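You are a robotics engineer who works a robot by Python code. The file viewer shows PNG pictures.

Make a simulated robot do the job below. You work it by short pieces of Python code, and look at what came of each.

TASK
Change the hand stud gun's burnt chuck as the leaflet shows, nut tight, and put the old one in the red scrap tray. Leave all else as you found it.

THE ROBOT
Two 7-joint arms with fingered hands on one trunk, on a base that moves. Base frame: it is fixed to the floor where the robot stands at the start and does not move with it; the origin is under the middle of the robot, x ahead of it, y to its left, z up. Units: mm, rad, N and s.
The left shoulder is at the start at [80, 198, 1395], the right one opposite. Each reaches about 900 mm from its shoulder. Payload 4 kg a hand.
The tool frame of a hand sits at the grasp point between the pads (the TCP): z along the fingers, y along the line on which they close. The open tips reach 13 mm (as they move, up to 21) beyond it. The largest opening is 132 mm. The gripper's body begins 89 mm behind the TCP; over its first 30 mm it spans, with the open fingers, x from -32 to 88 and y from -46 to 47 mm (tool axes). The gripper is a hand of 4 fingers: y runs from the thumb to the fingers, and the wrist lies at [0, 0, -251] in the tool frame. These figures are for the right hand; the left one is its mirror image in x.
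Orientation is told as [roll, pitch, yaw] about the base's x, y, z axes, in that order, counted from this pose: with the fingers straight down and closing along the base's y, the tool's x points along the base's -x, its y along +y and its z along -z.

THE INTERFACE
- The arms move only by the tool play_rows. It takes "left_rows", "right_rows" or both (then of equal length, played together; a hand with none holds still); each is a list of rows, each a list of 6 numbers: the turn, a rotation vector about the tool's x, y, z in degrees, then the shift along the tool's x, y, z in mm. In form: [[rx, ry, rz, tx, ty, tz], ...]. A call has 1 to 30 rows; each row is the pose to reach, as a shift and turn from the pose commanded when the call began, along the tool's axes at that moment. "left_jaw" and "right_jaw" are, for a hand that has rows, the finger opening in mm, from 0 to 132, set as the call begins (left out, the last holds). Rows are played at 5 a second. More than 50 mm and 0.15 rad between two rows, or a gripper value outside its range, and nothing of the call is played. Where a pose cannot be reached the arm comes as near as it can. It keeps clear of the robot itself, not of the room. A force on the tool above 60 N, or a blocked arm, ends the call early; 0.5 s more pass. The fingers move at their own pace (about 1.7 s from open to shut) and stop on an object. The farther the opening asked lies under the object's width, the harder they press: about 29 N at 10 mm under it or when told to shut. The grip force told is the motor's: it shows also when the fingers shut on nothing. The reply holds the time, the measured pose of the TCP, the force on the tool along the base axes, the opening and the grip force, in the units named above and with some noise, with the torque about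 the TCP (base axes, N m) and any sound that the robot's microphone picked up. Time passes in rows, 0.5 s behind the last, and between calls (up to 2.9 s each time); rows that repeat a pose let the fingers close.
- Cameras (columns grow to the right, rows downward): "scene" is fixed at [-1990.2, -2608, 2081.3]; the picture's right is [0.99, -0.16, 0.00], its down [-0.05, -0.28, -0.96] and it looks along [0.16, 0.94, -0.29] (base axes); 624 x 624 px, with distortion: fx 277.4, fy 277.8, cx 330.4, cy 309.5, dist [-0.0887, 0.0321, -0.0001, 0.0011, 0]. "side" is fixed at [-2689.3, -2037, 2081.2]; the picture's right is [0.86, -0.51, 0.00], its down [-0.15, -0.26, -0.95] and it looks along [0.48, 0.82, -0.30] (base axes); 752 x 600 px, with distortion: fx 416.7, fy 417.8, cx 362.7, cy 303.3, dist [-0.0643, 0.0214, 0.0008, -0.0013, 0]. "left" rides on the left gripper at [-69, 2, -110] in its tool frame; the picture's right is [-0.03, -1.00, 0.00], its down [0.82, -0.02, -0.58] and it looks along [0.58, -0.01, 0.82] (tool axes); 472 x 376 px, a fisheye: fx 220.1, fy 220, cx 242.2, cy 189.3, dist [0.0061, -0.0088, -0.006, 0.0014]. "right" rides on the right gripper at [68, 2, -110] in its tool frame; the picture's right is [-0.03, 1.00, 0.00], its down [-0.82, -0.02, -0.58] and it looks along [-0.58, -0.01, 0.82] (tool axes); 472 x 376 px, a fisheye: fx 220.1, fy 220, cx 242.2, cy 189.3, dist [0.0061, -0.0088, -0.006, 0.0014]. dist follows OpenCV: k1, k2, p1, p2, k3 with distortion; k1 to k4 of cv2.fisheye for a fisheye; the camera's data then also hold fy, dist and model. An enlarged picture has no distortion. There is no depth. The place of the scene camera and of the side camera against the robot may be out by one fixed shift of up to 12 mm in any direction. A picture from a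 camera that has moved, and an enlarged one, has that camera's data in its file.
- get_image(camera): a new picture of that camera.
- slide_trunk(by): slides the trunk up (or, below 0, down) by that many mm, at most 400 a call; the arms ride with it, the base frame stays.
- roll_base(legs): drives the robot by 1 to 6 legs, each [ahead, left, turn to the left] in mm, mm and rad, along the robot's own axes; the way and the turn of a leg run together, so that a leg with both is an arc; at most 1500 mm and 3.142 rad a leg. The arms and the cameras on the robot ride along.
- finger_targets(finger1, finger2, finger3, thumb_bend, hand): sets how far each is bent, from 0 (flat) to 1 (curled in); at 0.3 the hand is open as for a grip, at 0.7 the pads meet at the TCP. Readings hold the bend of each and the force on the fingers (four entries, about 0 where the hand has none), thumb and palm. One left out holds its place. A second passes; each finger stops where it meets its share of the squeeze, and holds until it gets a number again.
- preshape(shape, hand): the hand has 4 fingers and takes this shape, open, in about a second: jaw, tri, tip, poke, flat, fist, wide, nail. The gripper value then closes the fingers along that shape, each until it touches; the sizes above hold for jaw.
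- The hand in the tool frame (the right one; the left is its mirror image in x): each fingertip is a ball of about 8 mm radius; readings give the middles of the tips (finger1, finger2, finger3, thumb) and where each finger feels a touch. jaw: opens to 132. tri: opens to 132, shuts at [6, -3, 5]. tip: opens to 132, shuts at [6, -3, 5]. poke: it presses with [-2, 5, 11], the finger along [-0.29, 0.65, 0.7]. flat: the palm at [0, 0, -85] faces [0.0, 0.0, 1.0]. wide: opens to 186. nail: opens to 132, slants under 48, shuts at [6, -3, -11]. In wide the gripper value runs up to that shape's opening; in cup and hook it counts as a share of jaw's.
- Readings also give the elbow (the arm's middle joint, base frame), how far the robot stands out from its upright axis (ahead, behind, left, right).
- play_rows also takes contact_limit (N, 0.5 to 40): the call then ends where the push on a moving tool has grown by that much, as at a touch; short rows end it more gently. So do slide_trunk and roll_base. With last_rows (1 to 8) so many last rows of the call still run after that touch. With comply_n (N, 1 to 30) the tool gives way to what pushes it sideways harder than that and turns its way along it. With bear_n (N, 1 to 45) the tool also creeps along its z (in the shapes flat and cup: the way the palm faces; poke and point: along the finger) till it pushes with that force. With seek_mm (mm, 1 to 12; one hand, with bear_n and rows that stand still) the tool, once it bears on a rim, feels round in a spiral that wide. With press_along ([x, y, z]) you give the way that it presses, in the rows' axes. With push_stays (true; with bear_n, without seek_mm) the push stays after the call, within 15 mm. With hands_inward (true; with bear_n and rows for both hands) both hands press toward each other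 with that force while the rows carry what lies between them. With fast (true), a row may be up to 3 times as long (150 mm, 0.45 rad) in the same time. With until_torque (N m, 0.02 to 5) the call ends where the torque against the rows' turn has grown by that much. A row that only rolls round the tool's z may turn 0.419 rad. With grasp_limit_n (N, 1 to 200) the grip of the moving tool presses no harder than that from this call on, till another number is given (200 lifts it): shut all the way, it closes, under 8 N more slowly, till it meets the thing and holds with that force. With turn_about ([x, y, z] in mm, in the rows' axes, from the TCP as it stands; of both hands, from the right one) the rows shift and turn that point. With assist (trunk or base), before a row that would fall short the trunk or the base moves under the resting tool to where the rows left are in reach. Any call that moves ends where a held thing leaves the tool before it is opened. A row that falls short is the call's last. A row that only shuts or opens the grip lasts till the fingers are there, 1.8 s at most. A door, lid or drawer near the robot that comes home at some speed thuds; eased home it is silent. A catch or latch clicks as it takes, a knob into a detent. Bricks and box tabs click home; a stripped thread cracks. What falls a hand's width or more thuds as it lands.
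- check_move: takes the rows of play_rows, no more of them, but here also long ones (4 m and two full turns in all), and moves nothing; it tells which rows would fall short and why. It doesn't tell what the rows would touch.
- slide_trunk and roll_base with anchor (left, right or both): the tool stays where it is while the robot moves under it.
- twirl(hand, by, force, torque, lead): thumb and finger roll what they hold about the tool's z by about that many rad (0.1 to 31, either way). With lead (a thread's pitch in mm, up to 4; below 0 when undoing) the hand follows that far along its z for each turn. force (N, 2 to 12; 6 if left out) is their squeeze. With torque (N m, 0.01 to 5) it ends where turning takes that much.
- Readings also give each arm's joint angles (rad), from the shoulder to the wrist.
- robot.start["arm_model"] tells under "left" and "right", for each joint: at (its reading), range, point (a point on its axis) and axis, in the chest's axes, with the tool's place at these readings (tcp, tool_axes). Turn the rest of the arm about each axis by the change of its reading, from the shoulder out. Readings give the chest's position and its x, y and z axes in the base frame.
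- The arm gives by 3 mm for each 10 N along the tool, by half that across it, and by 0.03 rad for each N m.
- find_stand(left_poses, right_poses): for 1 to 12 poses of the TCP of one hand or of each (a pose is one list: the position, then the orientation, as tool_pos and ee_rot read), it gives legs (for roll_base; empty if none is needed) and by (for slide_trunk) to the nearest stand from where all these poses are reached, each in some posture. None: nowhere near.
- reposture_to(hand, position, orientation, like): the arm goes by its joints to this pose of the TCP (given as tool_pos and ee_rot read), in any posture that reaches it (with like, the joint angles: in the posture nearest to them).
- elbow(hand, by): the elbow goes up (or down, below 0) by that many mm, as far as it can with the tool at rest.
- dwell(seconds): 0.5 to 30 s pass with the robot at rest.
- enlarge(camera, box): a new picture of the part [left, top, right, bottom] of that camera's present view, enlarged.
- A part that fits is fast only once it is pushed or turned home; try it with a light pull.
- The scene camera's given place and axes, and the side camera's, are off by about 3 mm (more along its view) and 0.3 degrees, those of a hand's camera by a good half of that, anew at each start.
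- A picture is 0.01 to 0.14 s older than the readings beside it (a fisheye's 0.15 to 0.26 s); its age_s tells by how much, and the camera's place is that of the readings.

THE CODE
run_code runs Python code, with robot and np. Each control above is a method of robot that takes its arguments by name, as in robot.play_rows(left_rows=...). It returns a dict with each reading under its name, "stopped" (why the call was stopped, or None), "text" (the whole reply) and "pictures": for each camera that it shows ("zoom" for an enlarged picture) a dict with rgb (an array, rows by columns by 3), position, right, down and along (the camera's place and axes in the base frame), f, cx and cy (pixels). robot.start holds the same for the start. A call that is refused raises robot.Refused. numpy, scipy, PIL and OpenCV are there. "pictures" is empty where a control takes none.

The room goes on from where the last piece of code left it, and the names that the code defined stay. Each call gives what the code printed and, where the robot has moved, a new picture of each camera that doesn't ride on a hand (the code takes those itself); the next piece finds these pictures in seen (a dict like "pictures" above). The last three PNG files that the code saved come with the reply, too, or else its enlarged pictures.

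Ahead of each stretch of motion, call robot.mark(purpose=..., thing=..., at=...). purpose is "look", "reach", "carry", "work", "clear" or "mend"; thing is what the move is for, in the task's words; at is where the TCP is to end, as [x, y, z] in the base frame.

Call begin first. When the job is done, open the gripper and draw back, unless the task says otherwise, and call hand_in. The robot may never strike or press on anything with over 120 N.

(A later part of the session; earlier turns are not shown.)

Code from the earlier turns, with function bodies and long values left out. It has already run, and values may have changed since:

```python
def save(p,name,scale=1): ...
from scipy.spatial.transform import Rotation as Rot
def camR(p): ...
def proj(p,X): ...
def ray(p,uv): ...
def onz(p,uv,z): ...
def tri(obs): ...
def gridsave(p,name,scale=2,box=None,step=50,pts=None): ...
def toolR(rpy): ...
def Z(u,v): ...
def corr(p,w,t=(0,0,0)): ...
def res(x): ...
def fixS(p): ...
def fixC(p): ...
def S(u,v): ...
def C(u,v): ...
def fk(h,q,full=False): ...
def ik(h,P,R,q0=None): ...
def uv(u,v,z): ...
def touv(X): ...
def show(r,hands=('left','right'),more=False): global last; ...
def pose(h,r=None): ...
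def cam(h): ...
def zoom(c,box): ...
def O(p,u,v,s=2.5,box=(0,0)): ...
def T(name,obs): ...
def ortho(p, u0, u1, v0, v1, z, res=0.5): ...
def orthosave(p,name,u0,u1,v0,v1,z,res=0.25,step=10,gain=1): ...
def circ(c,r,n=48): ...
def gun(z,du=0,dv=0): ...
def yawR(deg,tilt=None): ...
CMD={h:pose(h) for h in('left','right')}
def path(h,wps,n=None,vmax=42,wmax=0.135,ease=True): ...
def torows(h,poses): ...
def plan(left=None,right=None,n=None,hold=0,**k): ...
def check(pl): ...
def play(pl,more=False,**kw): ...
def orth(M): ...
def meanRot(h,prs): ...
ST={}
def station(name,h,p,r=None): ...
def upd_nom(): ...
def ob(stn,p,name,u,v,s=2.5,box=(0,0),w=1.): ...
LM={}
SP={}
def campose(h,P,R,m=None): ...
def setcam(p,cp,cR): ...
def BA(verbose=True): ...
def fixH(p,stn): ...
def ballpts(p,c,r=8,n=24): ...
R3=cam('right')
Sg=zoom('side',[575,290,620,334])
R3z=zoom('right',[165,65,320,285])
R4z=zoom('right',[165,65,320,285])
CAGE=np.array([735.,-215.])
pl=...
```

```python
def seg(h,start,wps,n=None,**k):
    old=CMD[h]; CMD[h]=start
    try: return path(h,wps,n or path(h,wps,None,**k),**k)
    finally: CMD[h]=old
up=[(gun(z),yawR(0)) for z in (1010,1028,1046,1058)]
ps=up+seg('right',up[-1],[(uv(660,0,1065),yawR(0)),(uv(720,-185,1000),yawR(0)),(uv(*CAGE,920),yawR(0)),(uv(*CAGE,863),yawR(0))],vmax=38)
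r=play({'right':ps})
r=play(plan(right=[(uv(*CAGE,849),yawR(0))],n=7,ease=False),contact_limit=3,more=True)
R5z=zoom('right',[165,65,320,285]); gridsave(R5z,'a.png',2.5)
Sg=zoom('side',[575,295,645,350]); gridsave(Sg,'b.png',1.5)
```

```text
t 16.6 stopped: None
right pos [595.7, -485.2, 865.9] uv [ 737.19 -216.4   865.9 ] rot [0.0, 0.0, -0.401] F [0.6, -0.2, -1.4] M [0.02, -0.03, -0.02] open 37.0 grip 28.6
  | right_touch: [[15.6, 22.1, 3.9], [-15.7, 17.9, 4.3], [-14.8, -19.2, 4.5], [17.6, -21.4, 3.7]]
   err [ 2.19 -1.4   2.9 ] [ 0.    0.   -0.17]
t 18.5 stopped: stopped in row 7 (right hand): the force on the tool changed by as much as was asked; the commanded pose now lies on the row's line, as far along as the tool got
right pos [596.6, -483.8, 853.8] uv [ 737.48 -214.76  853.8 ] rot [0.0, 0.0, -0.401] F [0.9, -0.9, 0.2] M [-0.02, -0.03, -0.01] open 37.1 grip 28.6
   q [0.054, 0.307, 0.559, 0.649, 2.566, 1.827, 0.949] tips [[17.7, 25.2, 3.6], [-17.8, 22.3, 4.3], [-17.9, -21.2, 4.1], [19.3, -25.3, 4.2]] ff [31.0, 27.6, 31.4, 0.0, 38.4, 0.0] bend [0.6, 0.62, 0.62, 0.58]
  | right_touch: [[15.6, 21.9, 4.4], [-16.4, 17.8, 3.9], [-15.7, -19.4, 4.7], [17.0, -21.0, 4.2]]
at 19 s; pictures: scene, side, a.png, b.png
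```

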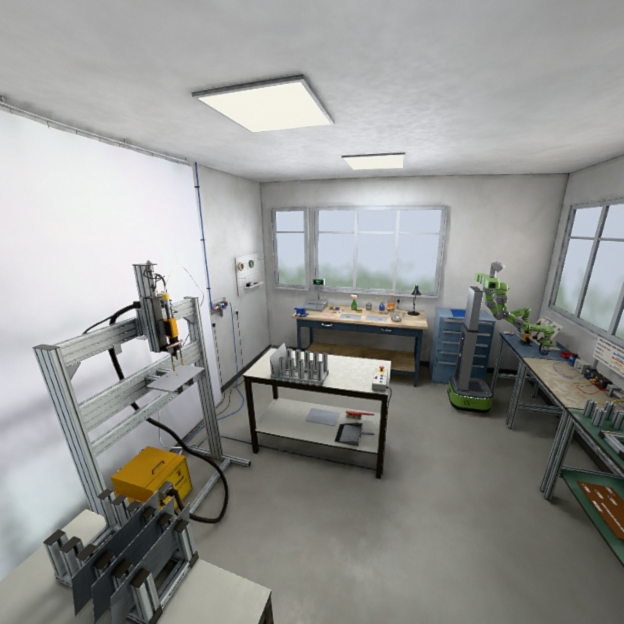

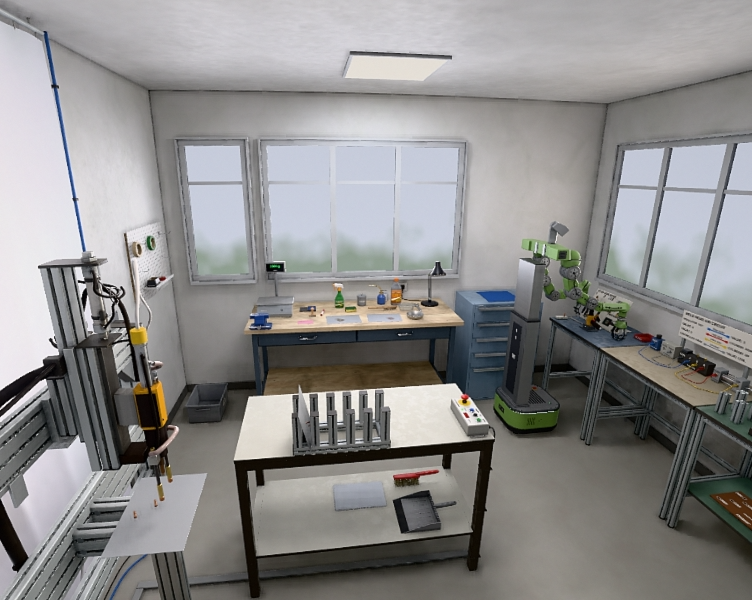

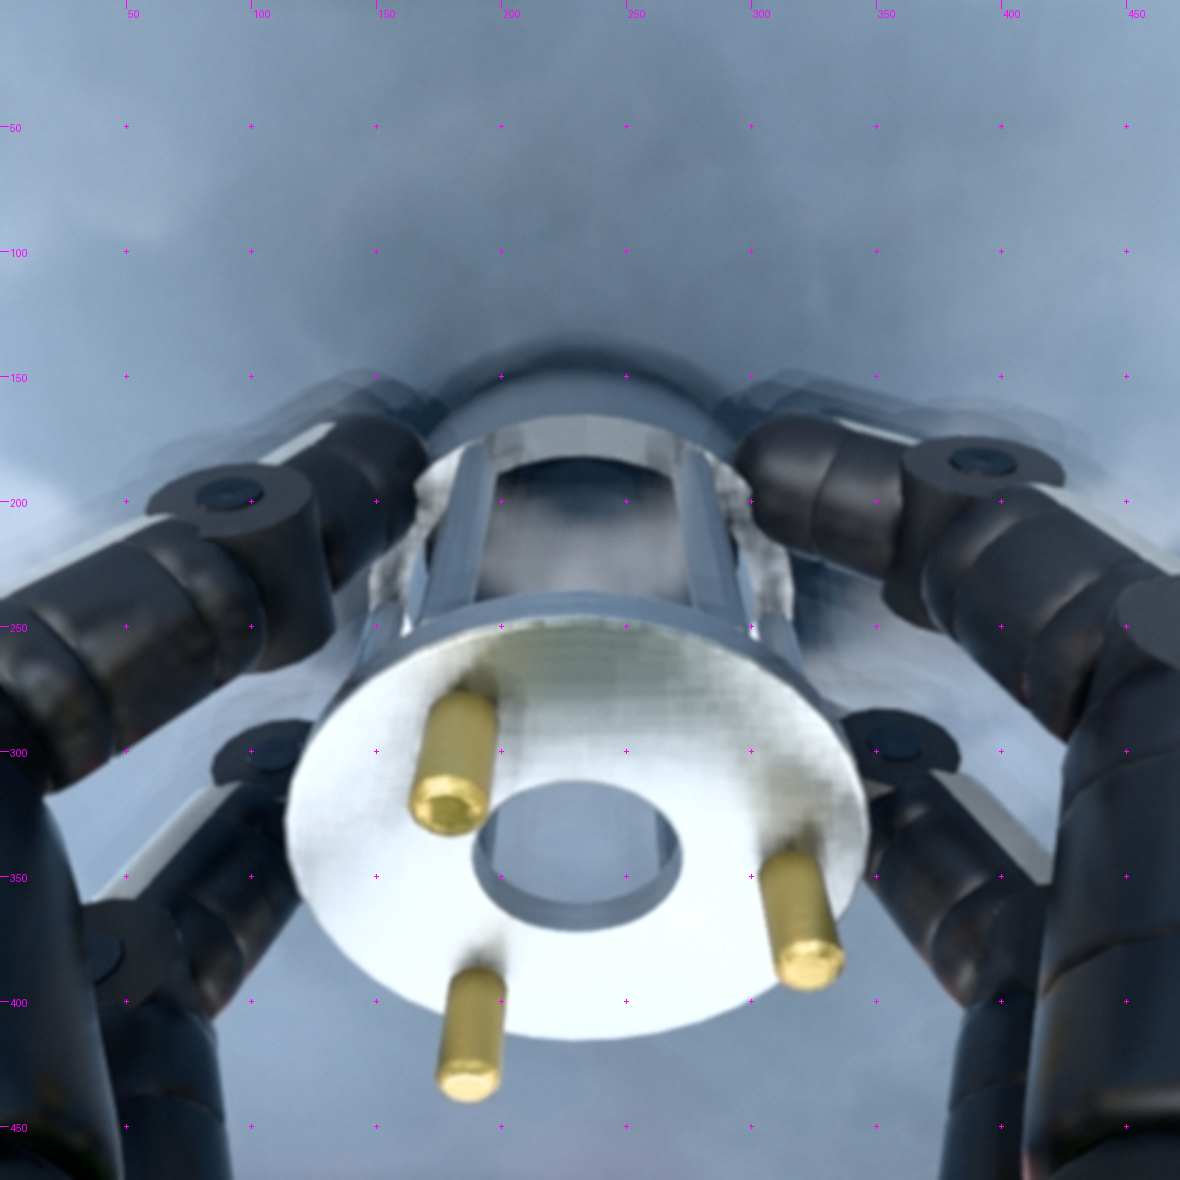

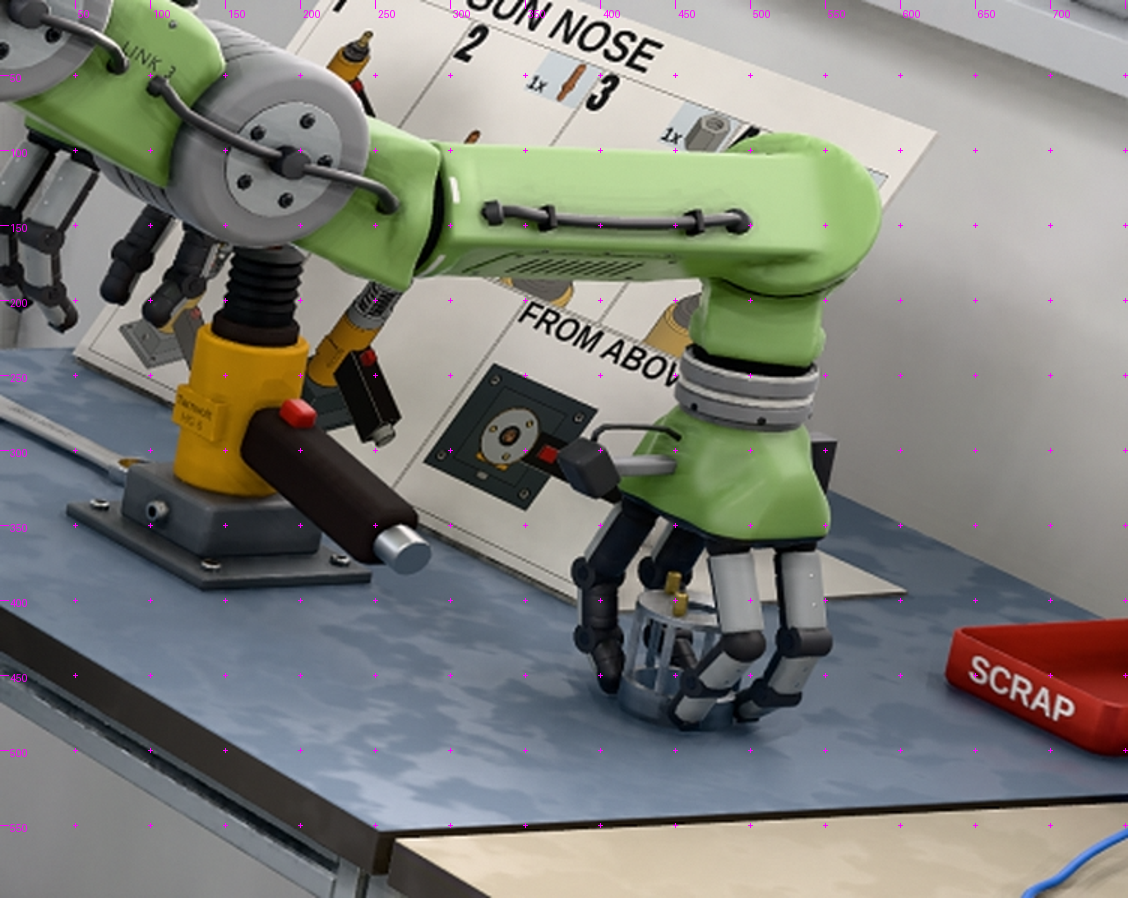

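```python
CMD['right']=(uv(737.2,-215.4,853.5),yawR(0)); cage_set=CMD['right']; CAGE=np.array([737.2,-215.4])
robot.mark(purpose='clear',thing='cage',at=list(uv(*CAGE,935)))
ps=[(uv(*CAGE,z),yawR(0)) for z in (853.5,854,856,866,890,920)]
ps+=seg('right',ps[-1],[(uv(732,-210,960),yawR(0)),(uv(690,-120,1045),yawR(0)),(gun(1062),yawR(0))],vmax=42)[1:]
r=play({'right':ps},right_jaw=66)
robot.mark(purpose='reach',thing='bellows',at=list(gun(1000)))
r=robot.preshape(shape='tri',hand='right'); show(r,('right',),True)
R6=cam('right'); station('R6','right',R6); gridsave(R6,'a.png',2)
R6z=zoom('right',[195,62,295,182]); gridsave(R6z,'b.png',2.5)
Sg=zoom('side',[575,290,620,334]); gridsave(Sg,'c.png',1.5)
```

```text
t 23.1 stopped: None
right pos [615.8, -221.7, 1062.6] uv [ 653.59   34.3  1062.6 ] rot [-0.003, -0.001, -0.404] F [0.8, -0.8, -0.3] M [0.0, 0.02, 0.01] open 65.7 grip 0.1
   err [-0.61  2.5   0.6 ] [-0.18  0.01 -0.34]
t 24.0 stopped: None
right pos [615.9, -222.0, 1062.5] uv [ 653.8    34.06 1062.5 ] rot [-0.001, -0.003, -0.401] F [0.3, -0.2, -0.6] M [0.0, 0.01, -0.01] open 131.9 grip 0.1
   q [-0.487, 0.072, 1.216, 0.7, 2.053, 2.627, 0.977] tips [[18.5, 73.7, 5.1], [-18.0, 73.1, 6.1], [-18.0, -73.5, 5.7], [18.5, -73.7, 6.2]] ff [0.0, 0.0, 0.1, 0.0, 0.0, 0.0] bend [0.3, 0.3, 0.3, 0.31]
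at 24 s; pictures: scene, side, a.png, b.png, c.png
```

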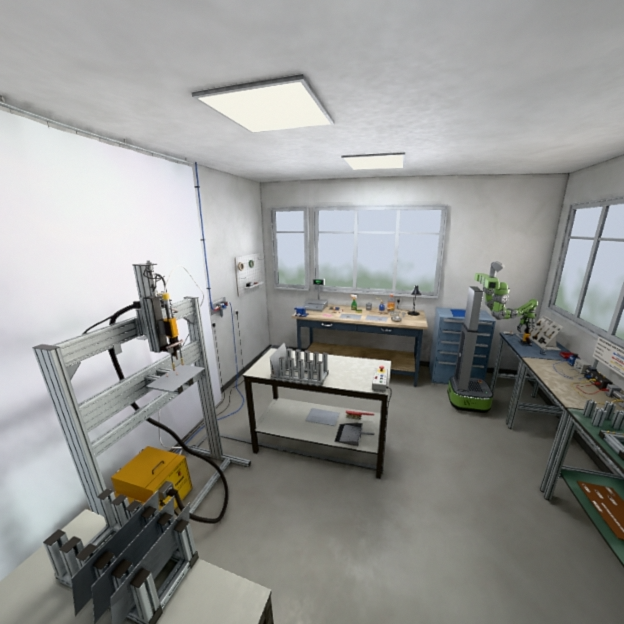

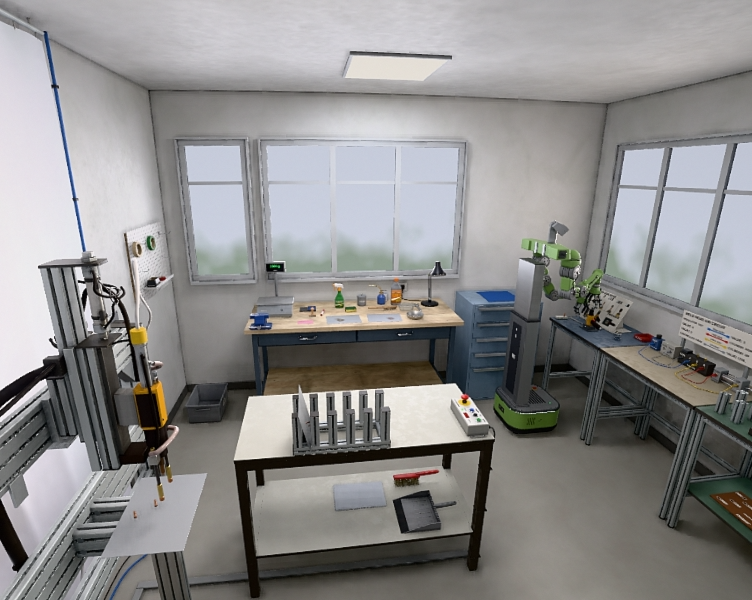

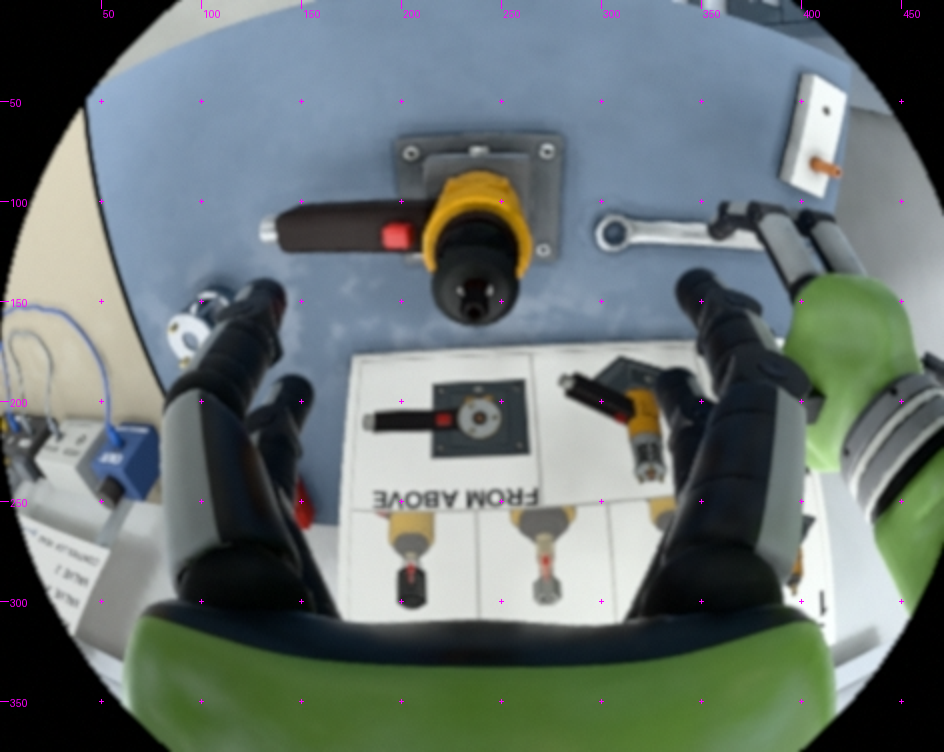

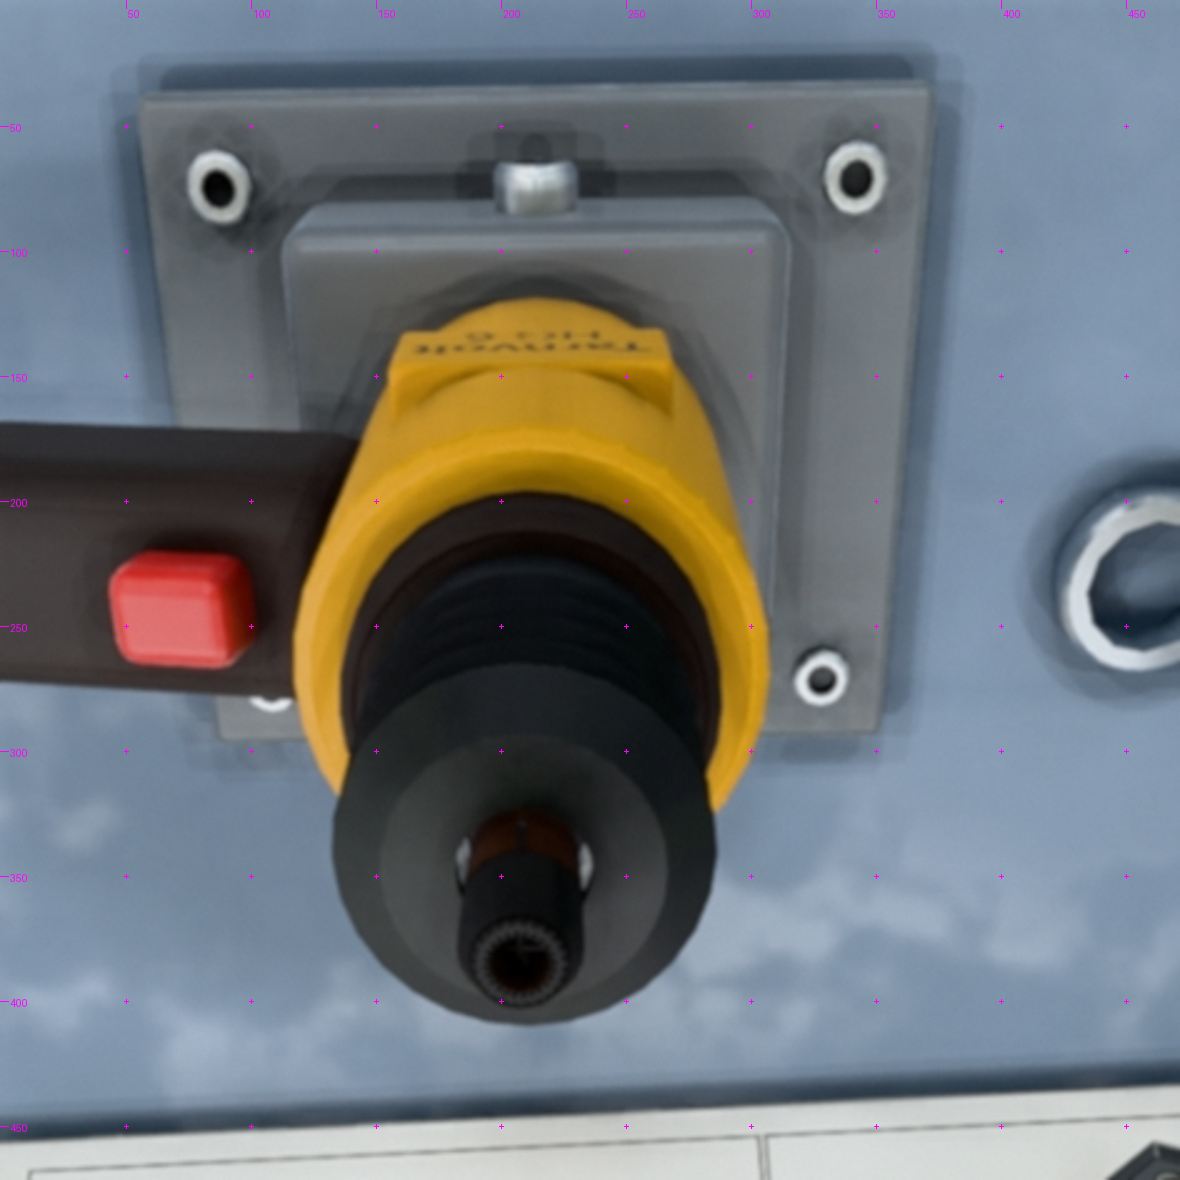

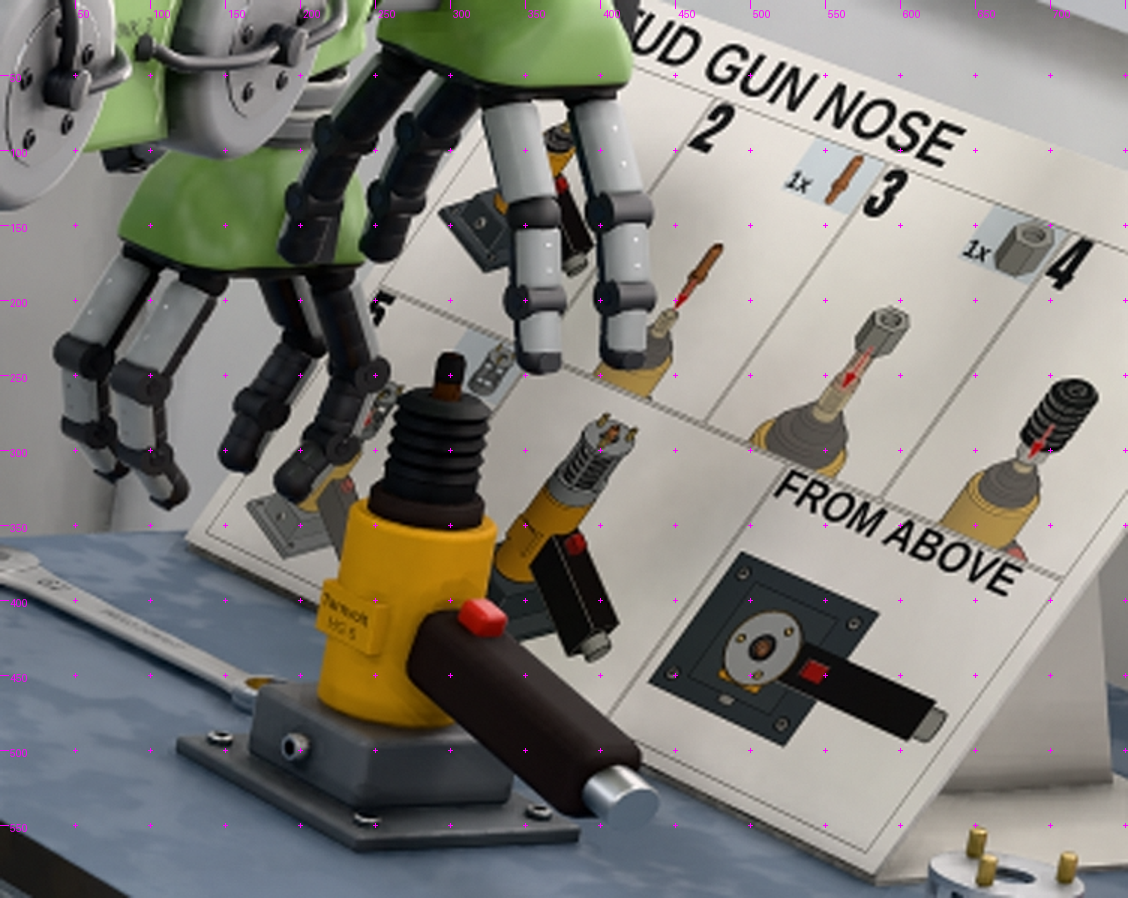

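```python
for a in [('R6',R6z,'bFR',218,188),('R6',R6z,'bFL',856,178),('R6',R6z,'bBL',821,678),('R6',R6z,'ochuck',520,962),
          ('R3',R3z,'bFR',354,132),('R3',R3z,'bFL',819,130),('R3',R3z,'pinF',447,812),('R3',R3z,'pinL',812,966),('R3',R3z,'pinR',478,1086),('R3',R3z,'ochuck',581,959)]: ob(*a)
ST['R3']['read']=(np.array([617.2,-224.5,980.4]),toolR([-0.001,0.0,-0.393]))
upd_nom(); BA()
G=touv(LM['ochuck'])[:2]
pts=np.vstack([circ(gun(z),r) for z,r in((1018,12.5),(1014,17),(978,19.5),(968,19.5),(968,26))])
gridsave(R6z,'a.png',2.5,step=0,pts=proj(fixH(R6z,'R6'),pts))
# re-anchor side camera on the old chuck's top
def shiftcam(p,X,uvp):
    q=dict(p); d=np.array(uvp)-proj(p,X)[0]; q['cx']+=d[0]; q['cy']+=d[1]; print('shift',d); return q
Sg2=shiftcam(Sg,LM['ochuck'],(451/1.5-.5,356/1.5-.5))
gridsave(Sg,'b.png',6,box=[220,220,350,370],step=0,pts=proj(Sg2,pts))
```

```text
cost 28.38150918650769 98
left [2.2  0.17 0.95] [-0.1   0.06 -0.08]
right [ 1.   -0.59 -0.92] [-0.08 -0.05 -0.18]
bBL [692.71  79.11 853.43]
bFL [616.91  80.1  853.42]
bFR [615.66 -15.5  853.41]
blkA [526.47 335.62 863.54]
blkB [520.47 296.31 863.93]
blkC [624.19 321.02 863.11]
blkD [618.24 281.9  862.62]
hole [547.62 312.52 863.42]
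jawA [680.82 317.75 848.3 ]
jawB [662.45 311.83 848.38]
nchuck [596.77 305.05 894.61]
ochuck [ 653.71   31.66 1035.46]
pinF [ 637.16   22.39 1036.01]
pinL [ 654.28   50.43 1035.97]
pinR [ 670.24   21.94 1036.08]
ring [678.81 134.08 852.69]
L0 [346.61 175.4  987.14] [-0.01 -0.49 -0.26]
R0 [ 436.62 -143.7   986.19] [-0.07  0.42 -1.21]
L1 [536.46  35.61 986.36] [-0.04 -0.34  0.86]
R1 [ 496.32 -293.01  986.17] [ 0.5   0.02 -0.33]
L2 [678.38 199.59 930.89] [-0.11 -0.73 -0.31]
R2 [ 649.7    28.96 1069.57] [-0.07 -0.48 -0.33]
R3 [656.23  32.11 979.92] [ 0.26 -0.14 -0.48]
R6 [ 653.26   35.03 1062.73] [-0.54  0.97  0.23]
  big R0 ring [ 1.93 -1.04]
shift [-0.74  2.5 ]
at 24 s; pictures: a.png, b.png
```

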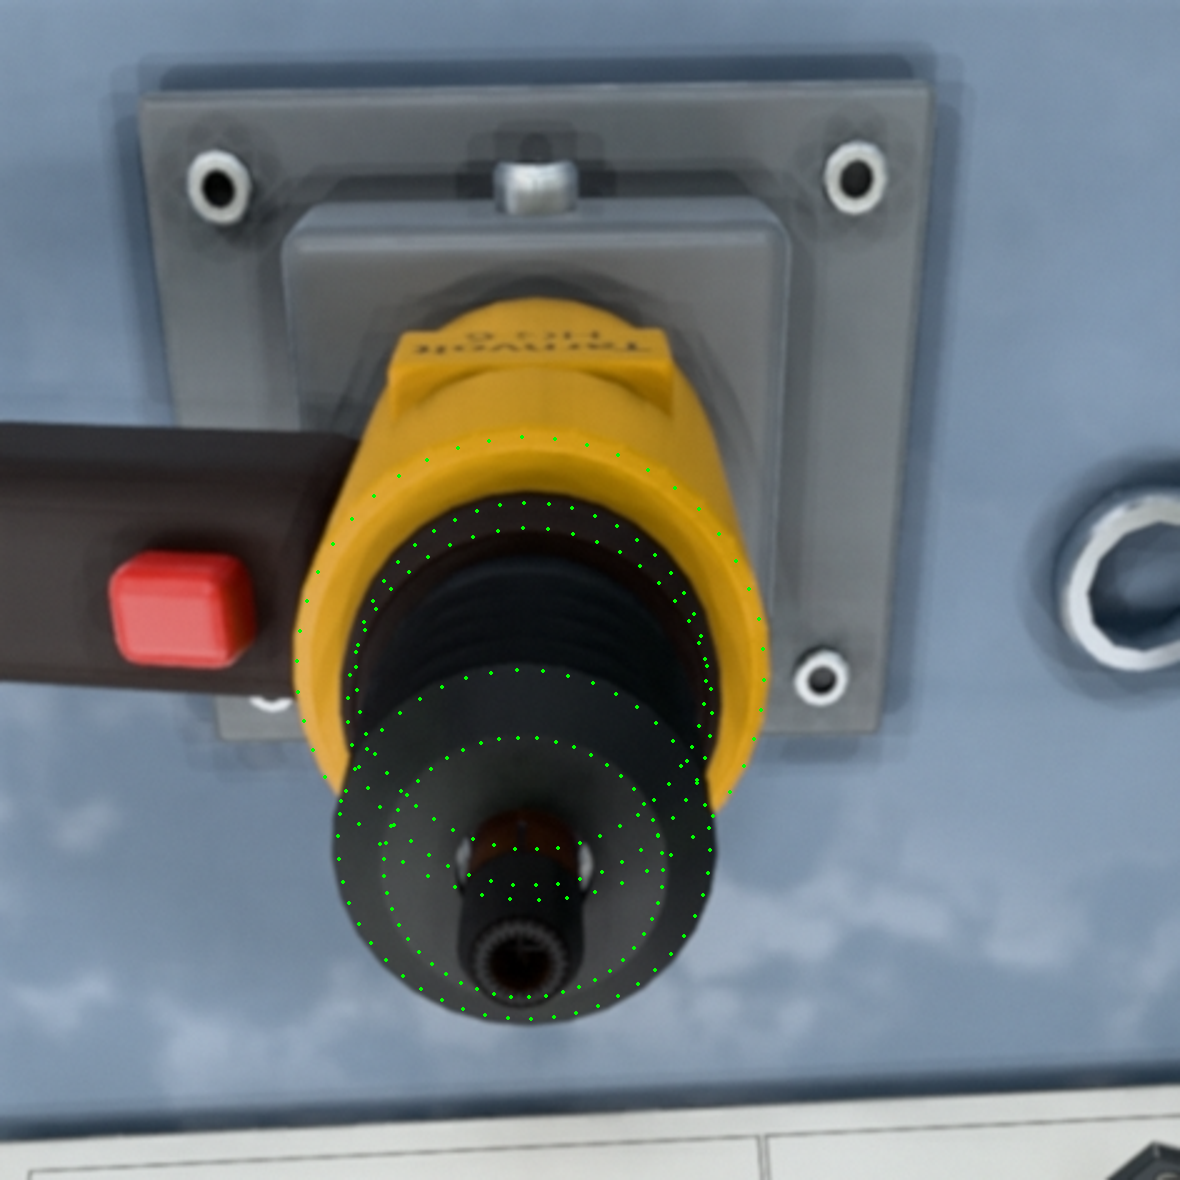

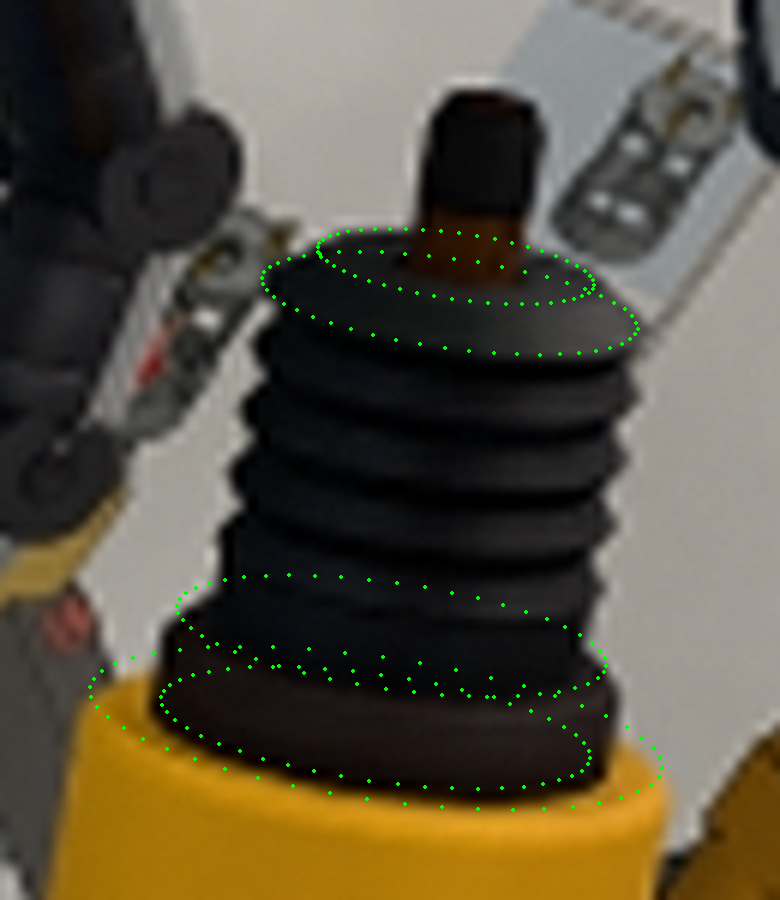

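```python
G=np.array([653.9,31.7])
def blend(A,B,a): return (A[0]+a*(B[0]-A[0]), Rot.from_rotvec(a*Rot.from_matrix(B[1]@A[1].T).as_rotvec()).as_matrix()@A[1])
CMD['right']=SP['R6']
r=play(plan(right=[(gun(1004,3,1.5),yawR(0))],n=6),right_jaw=62,more=True)
R7=cam('right'); gridsave(R7,'a.png',2)
```

```text
t 25.7 stopped: None
right pos [617.6, -224.7, 1005.5] uv [ 656.42   32.23 1005.5 ] rot [-0.001, 0.003, -0.395] F [0.7, -0.1, 0.0] M [0.01, 0.04, 0.01] open 60.7 grip 0.1
   q [-0.476, 0.082, 1.002, 0.826, 2.187, 2.457, 1.093] tips [[18.2, 35.5, 5.4], [-18.0, 36.1, 4.1], [-17.8, -35.8, 4.8], [17.2, -41.1, 4.4]] ff [0.0, 0.0, 0.1, 0.0, 0.0, 0.1] bend [0.53, 0.53, 0.53, 0.5]
   err [-0.48 -0.97  1.5 ] [0.01 0.18 0.17]
at 26 s; pictures: scene, side, a.png
```

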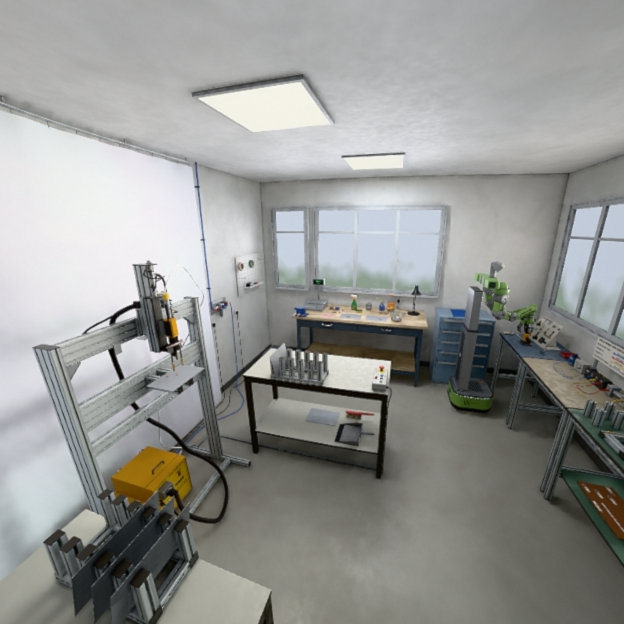

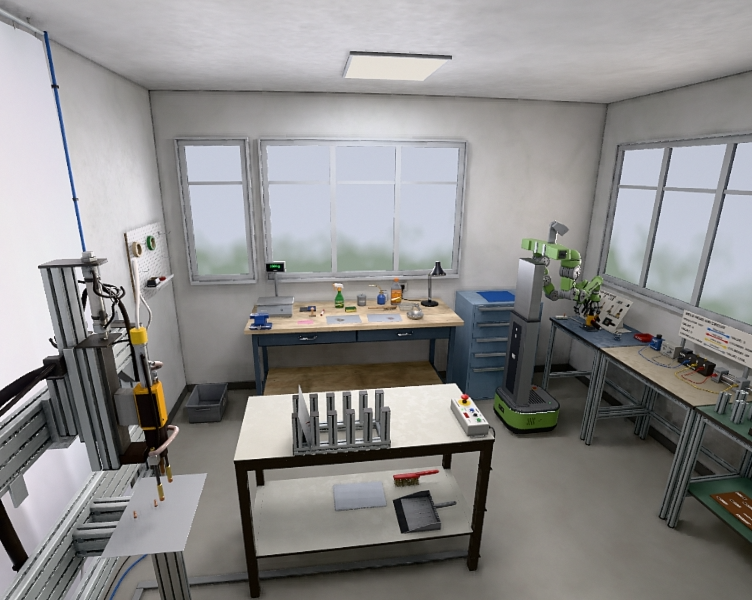

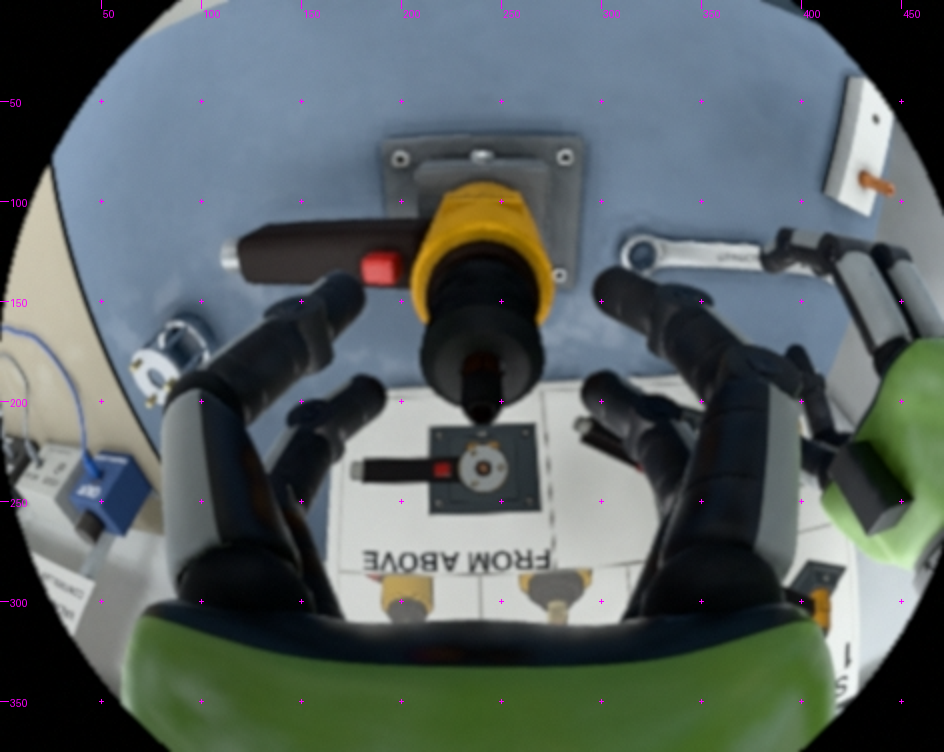

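```python
r=play(plan(right=[(gun(1004,1.5,1.5),yawR(0))],n=1,hold=5),right_jaw=6,grasp_limit_n=14,more=True)
R8z=zoom('right',[165,65,320,285]); gridsave(R8z,'a.png',2.5)
```

```text
t 28.1 stopped: None
right pos [615.6, -224.1, 1005.9] uv [ 654.34   32.01 1005.9 ] rot [-0.001, 0.001, -0.395] F [1.0, 0.8, 0.0] M [0.03, -0.03, -0.01] open 12.1 grip 9.8
   q [-0.478, 0.068, 1.012, 0.833, 2.182, 2.466, 1.091] tips [[17.9, 12.7, 5.1], [-17.5, 12.2, 4.5], [-18.6, -11.4, 5.0], [19.5, -12.8, 4.6]] ff [8.8, 8.3, 8.7, 0.0, 8.2, 0.0] bend [0.67, 0.68, 0.68, 0.66]
  | right_touch: [[15.2, 8.4, 4.6], [-14.1, 8.2, 3.7], [-13.8, -8.7, 4.9], [15.5, -9.4, 4.3]]
   err [-1.06 -1.19  1.9 ] [-0.03  0.07  0.17]
at 28 s; pictures: scene, side, a.png
```

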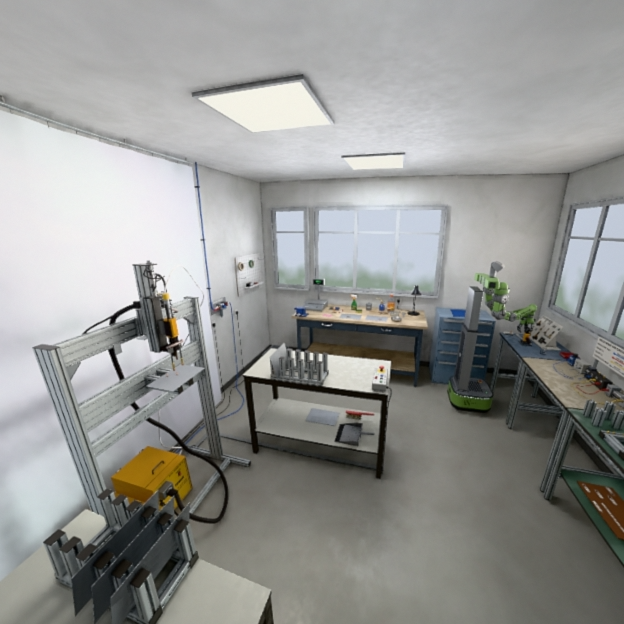

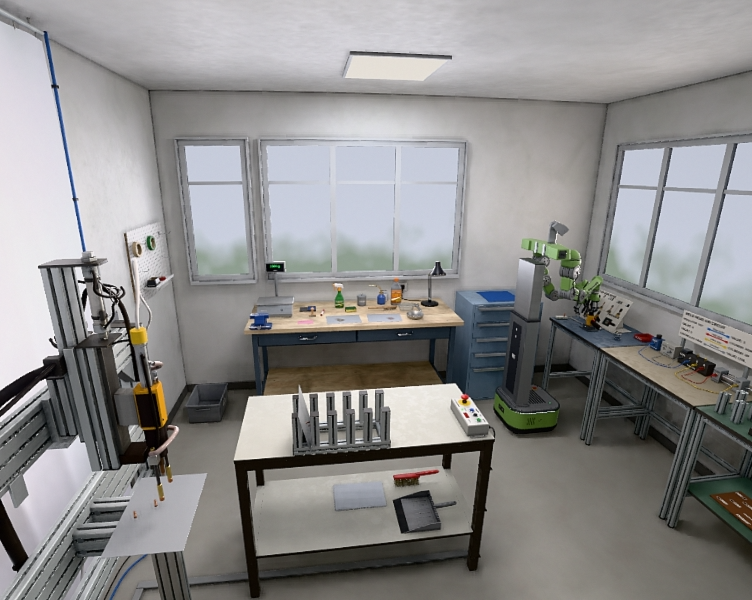

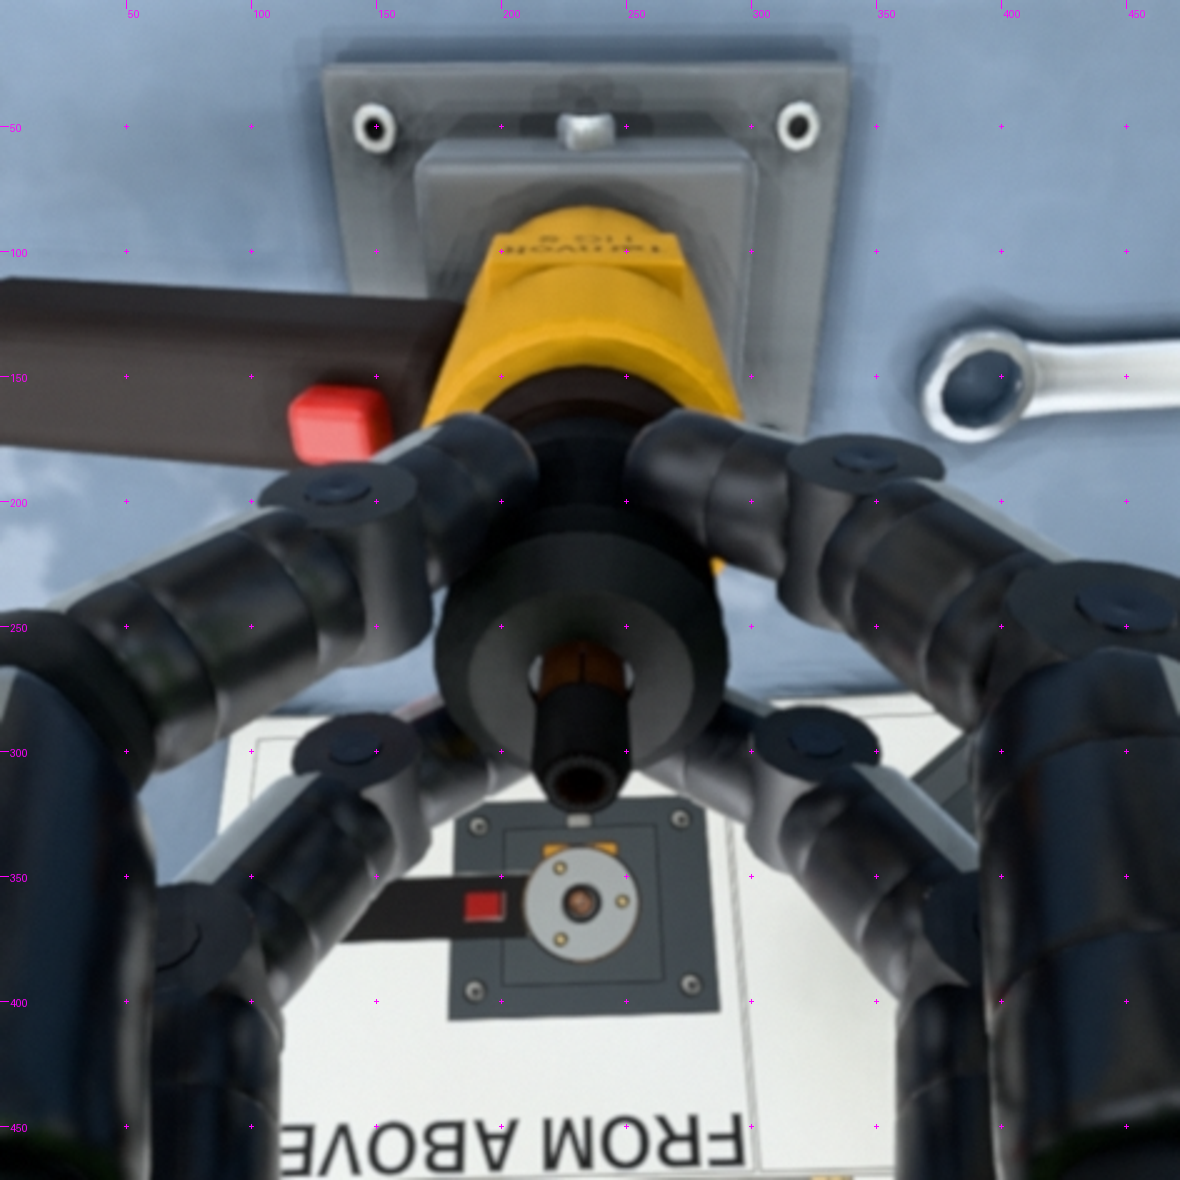

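```python
CMD['right']=(gun(1005.3,0.7,0.4),blend(CMD['right'],pose('right'),0.7)[1])
bel_grip=CMD['right']
robot.mark(purpose='work',thing='bellows',at=list(gun(1025)))
r=play(plan(right=[(gun(1025,0.7,0.4),yawR(0))],n=6,ease=False),contact_limit=25,more=True)
R9z=zoom('right',[165,65,320,285]); gridsave(R9z,'a.png',2.5)
Sg=zoom('side',[575,290,620,334]); gridsave(Sg,'b.png',1.5)
```

```text
t 30.0 stopped: None
right pos [615.1, -224.2, 1025.6] uv [ 653.92   31.72 1025.6 ] rot [-0.001, 0.003, -0.395] F [0.6, 0.4, -0.5] M [-0.02, 0.01, 0.0] open 12.1 grip 9.6
   q [-0.48, 0.068, 1.073, 0.799, 2.133, 2.529, 1.044] tips [[17.9, 12.7, 5.1], [-17.5, 12.2, 4.5], [-18.6, -11.4, 5.0], [19.5, -12.8, 4.6]] ff [9.1, 8.0, 8.8, 0.0, 8.7, 0.0] bend [0.67, 0.68, 0.68, 0.66]
  | right_touch: [[15.5, 8.5, 5.1], [-13.5, 7.8, 3.9], [-14.6, -8.9, 5.7], [15.6, -9.3, 4.0]]
   err [-0.68 -0.38  0.6 ] [0.01 0.18 0.17]
at 30 s; pictures: scene, side, a.png, b.png
```

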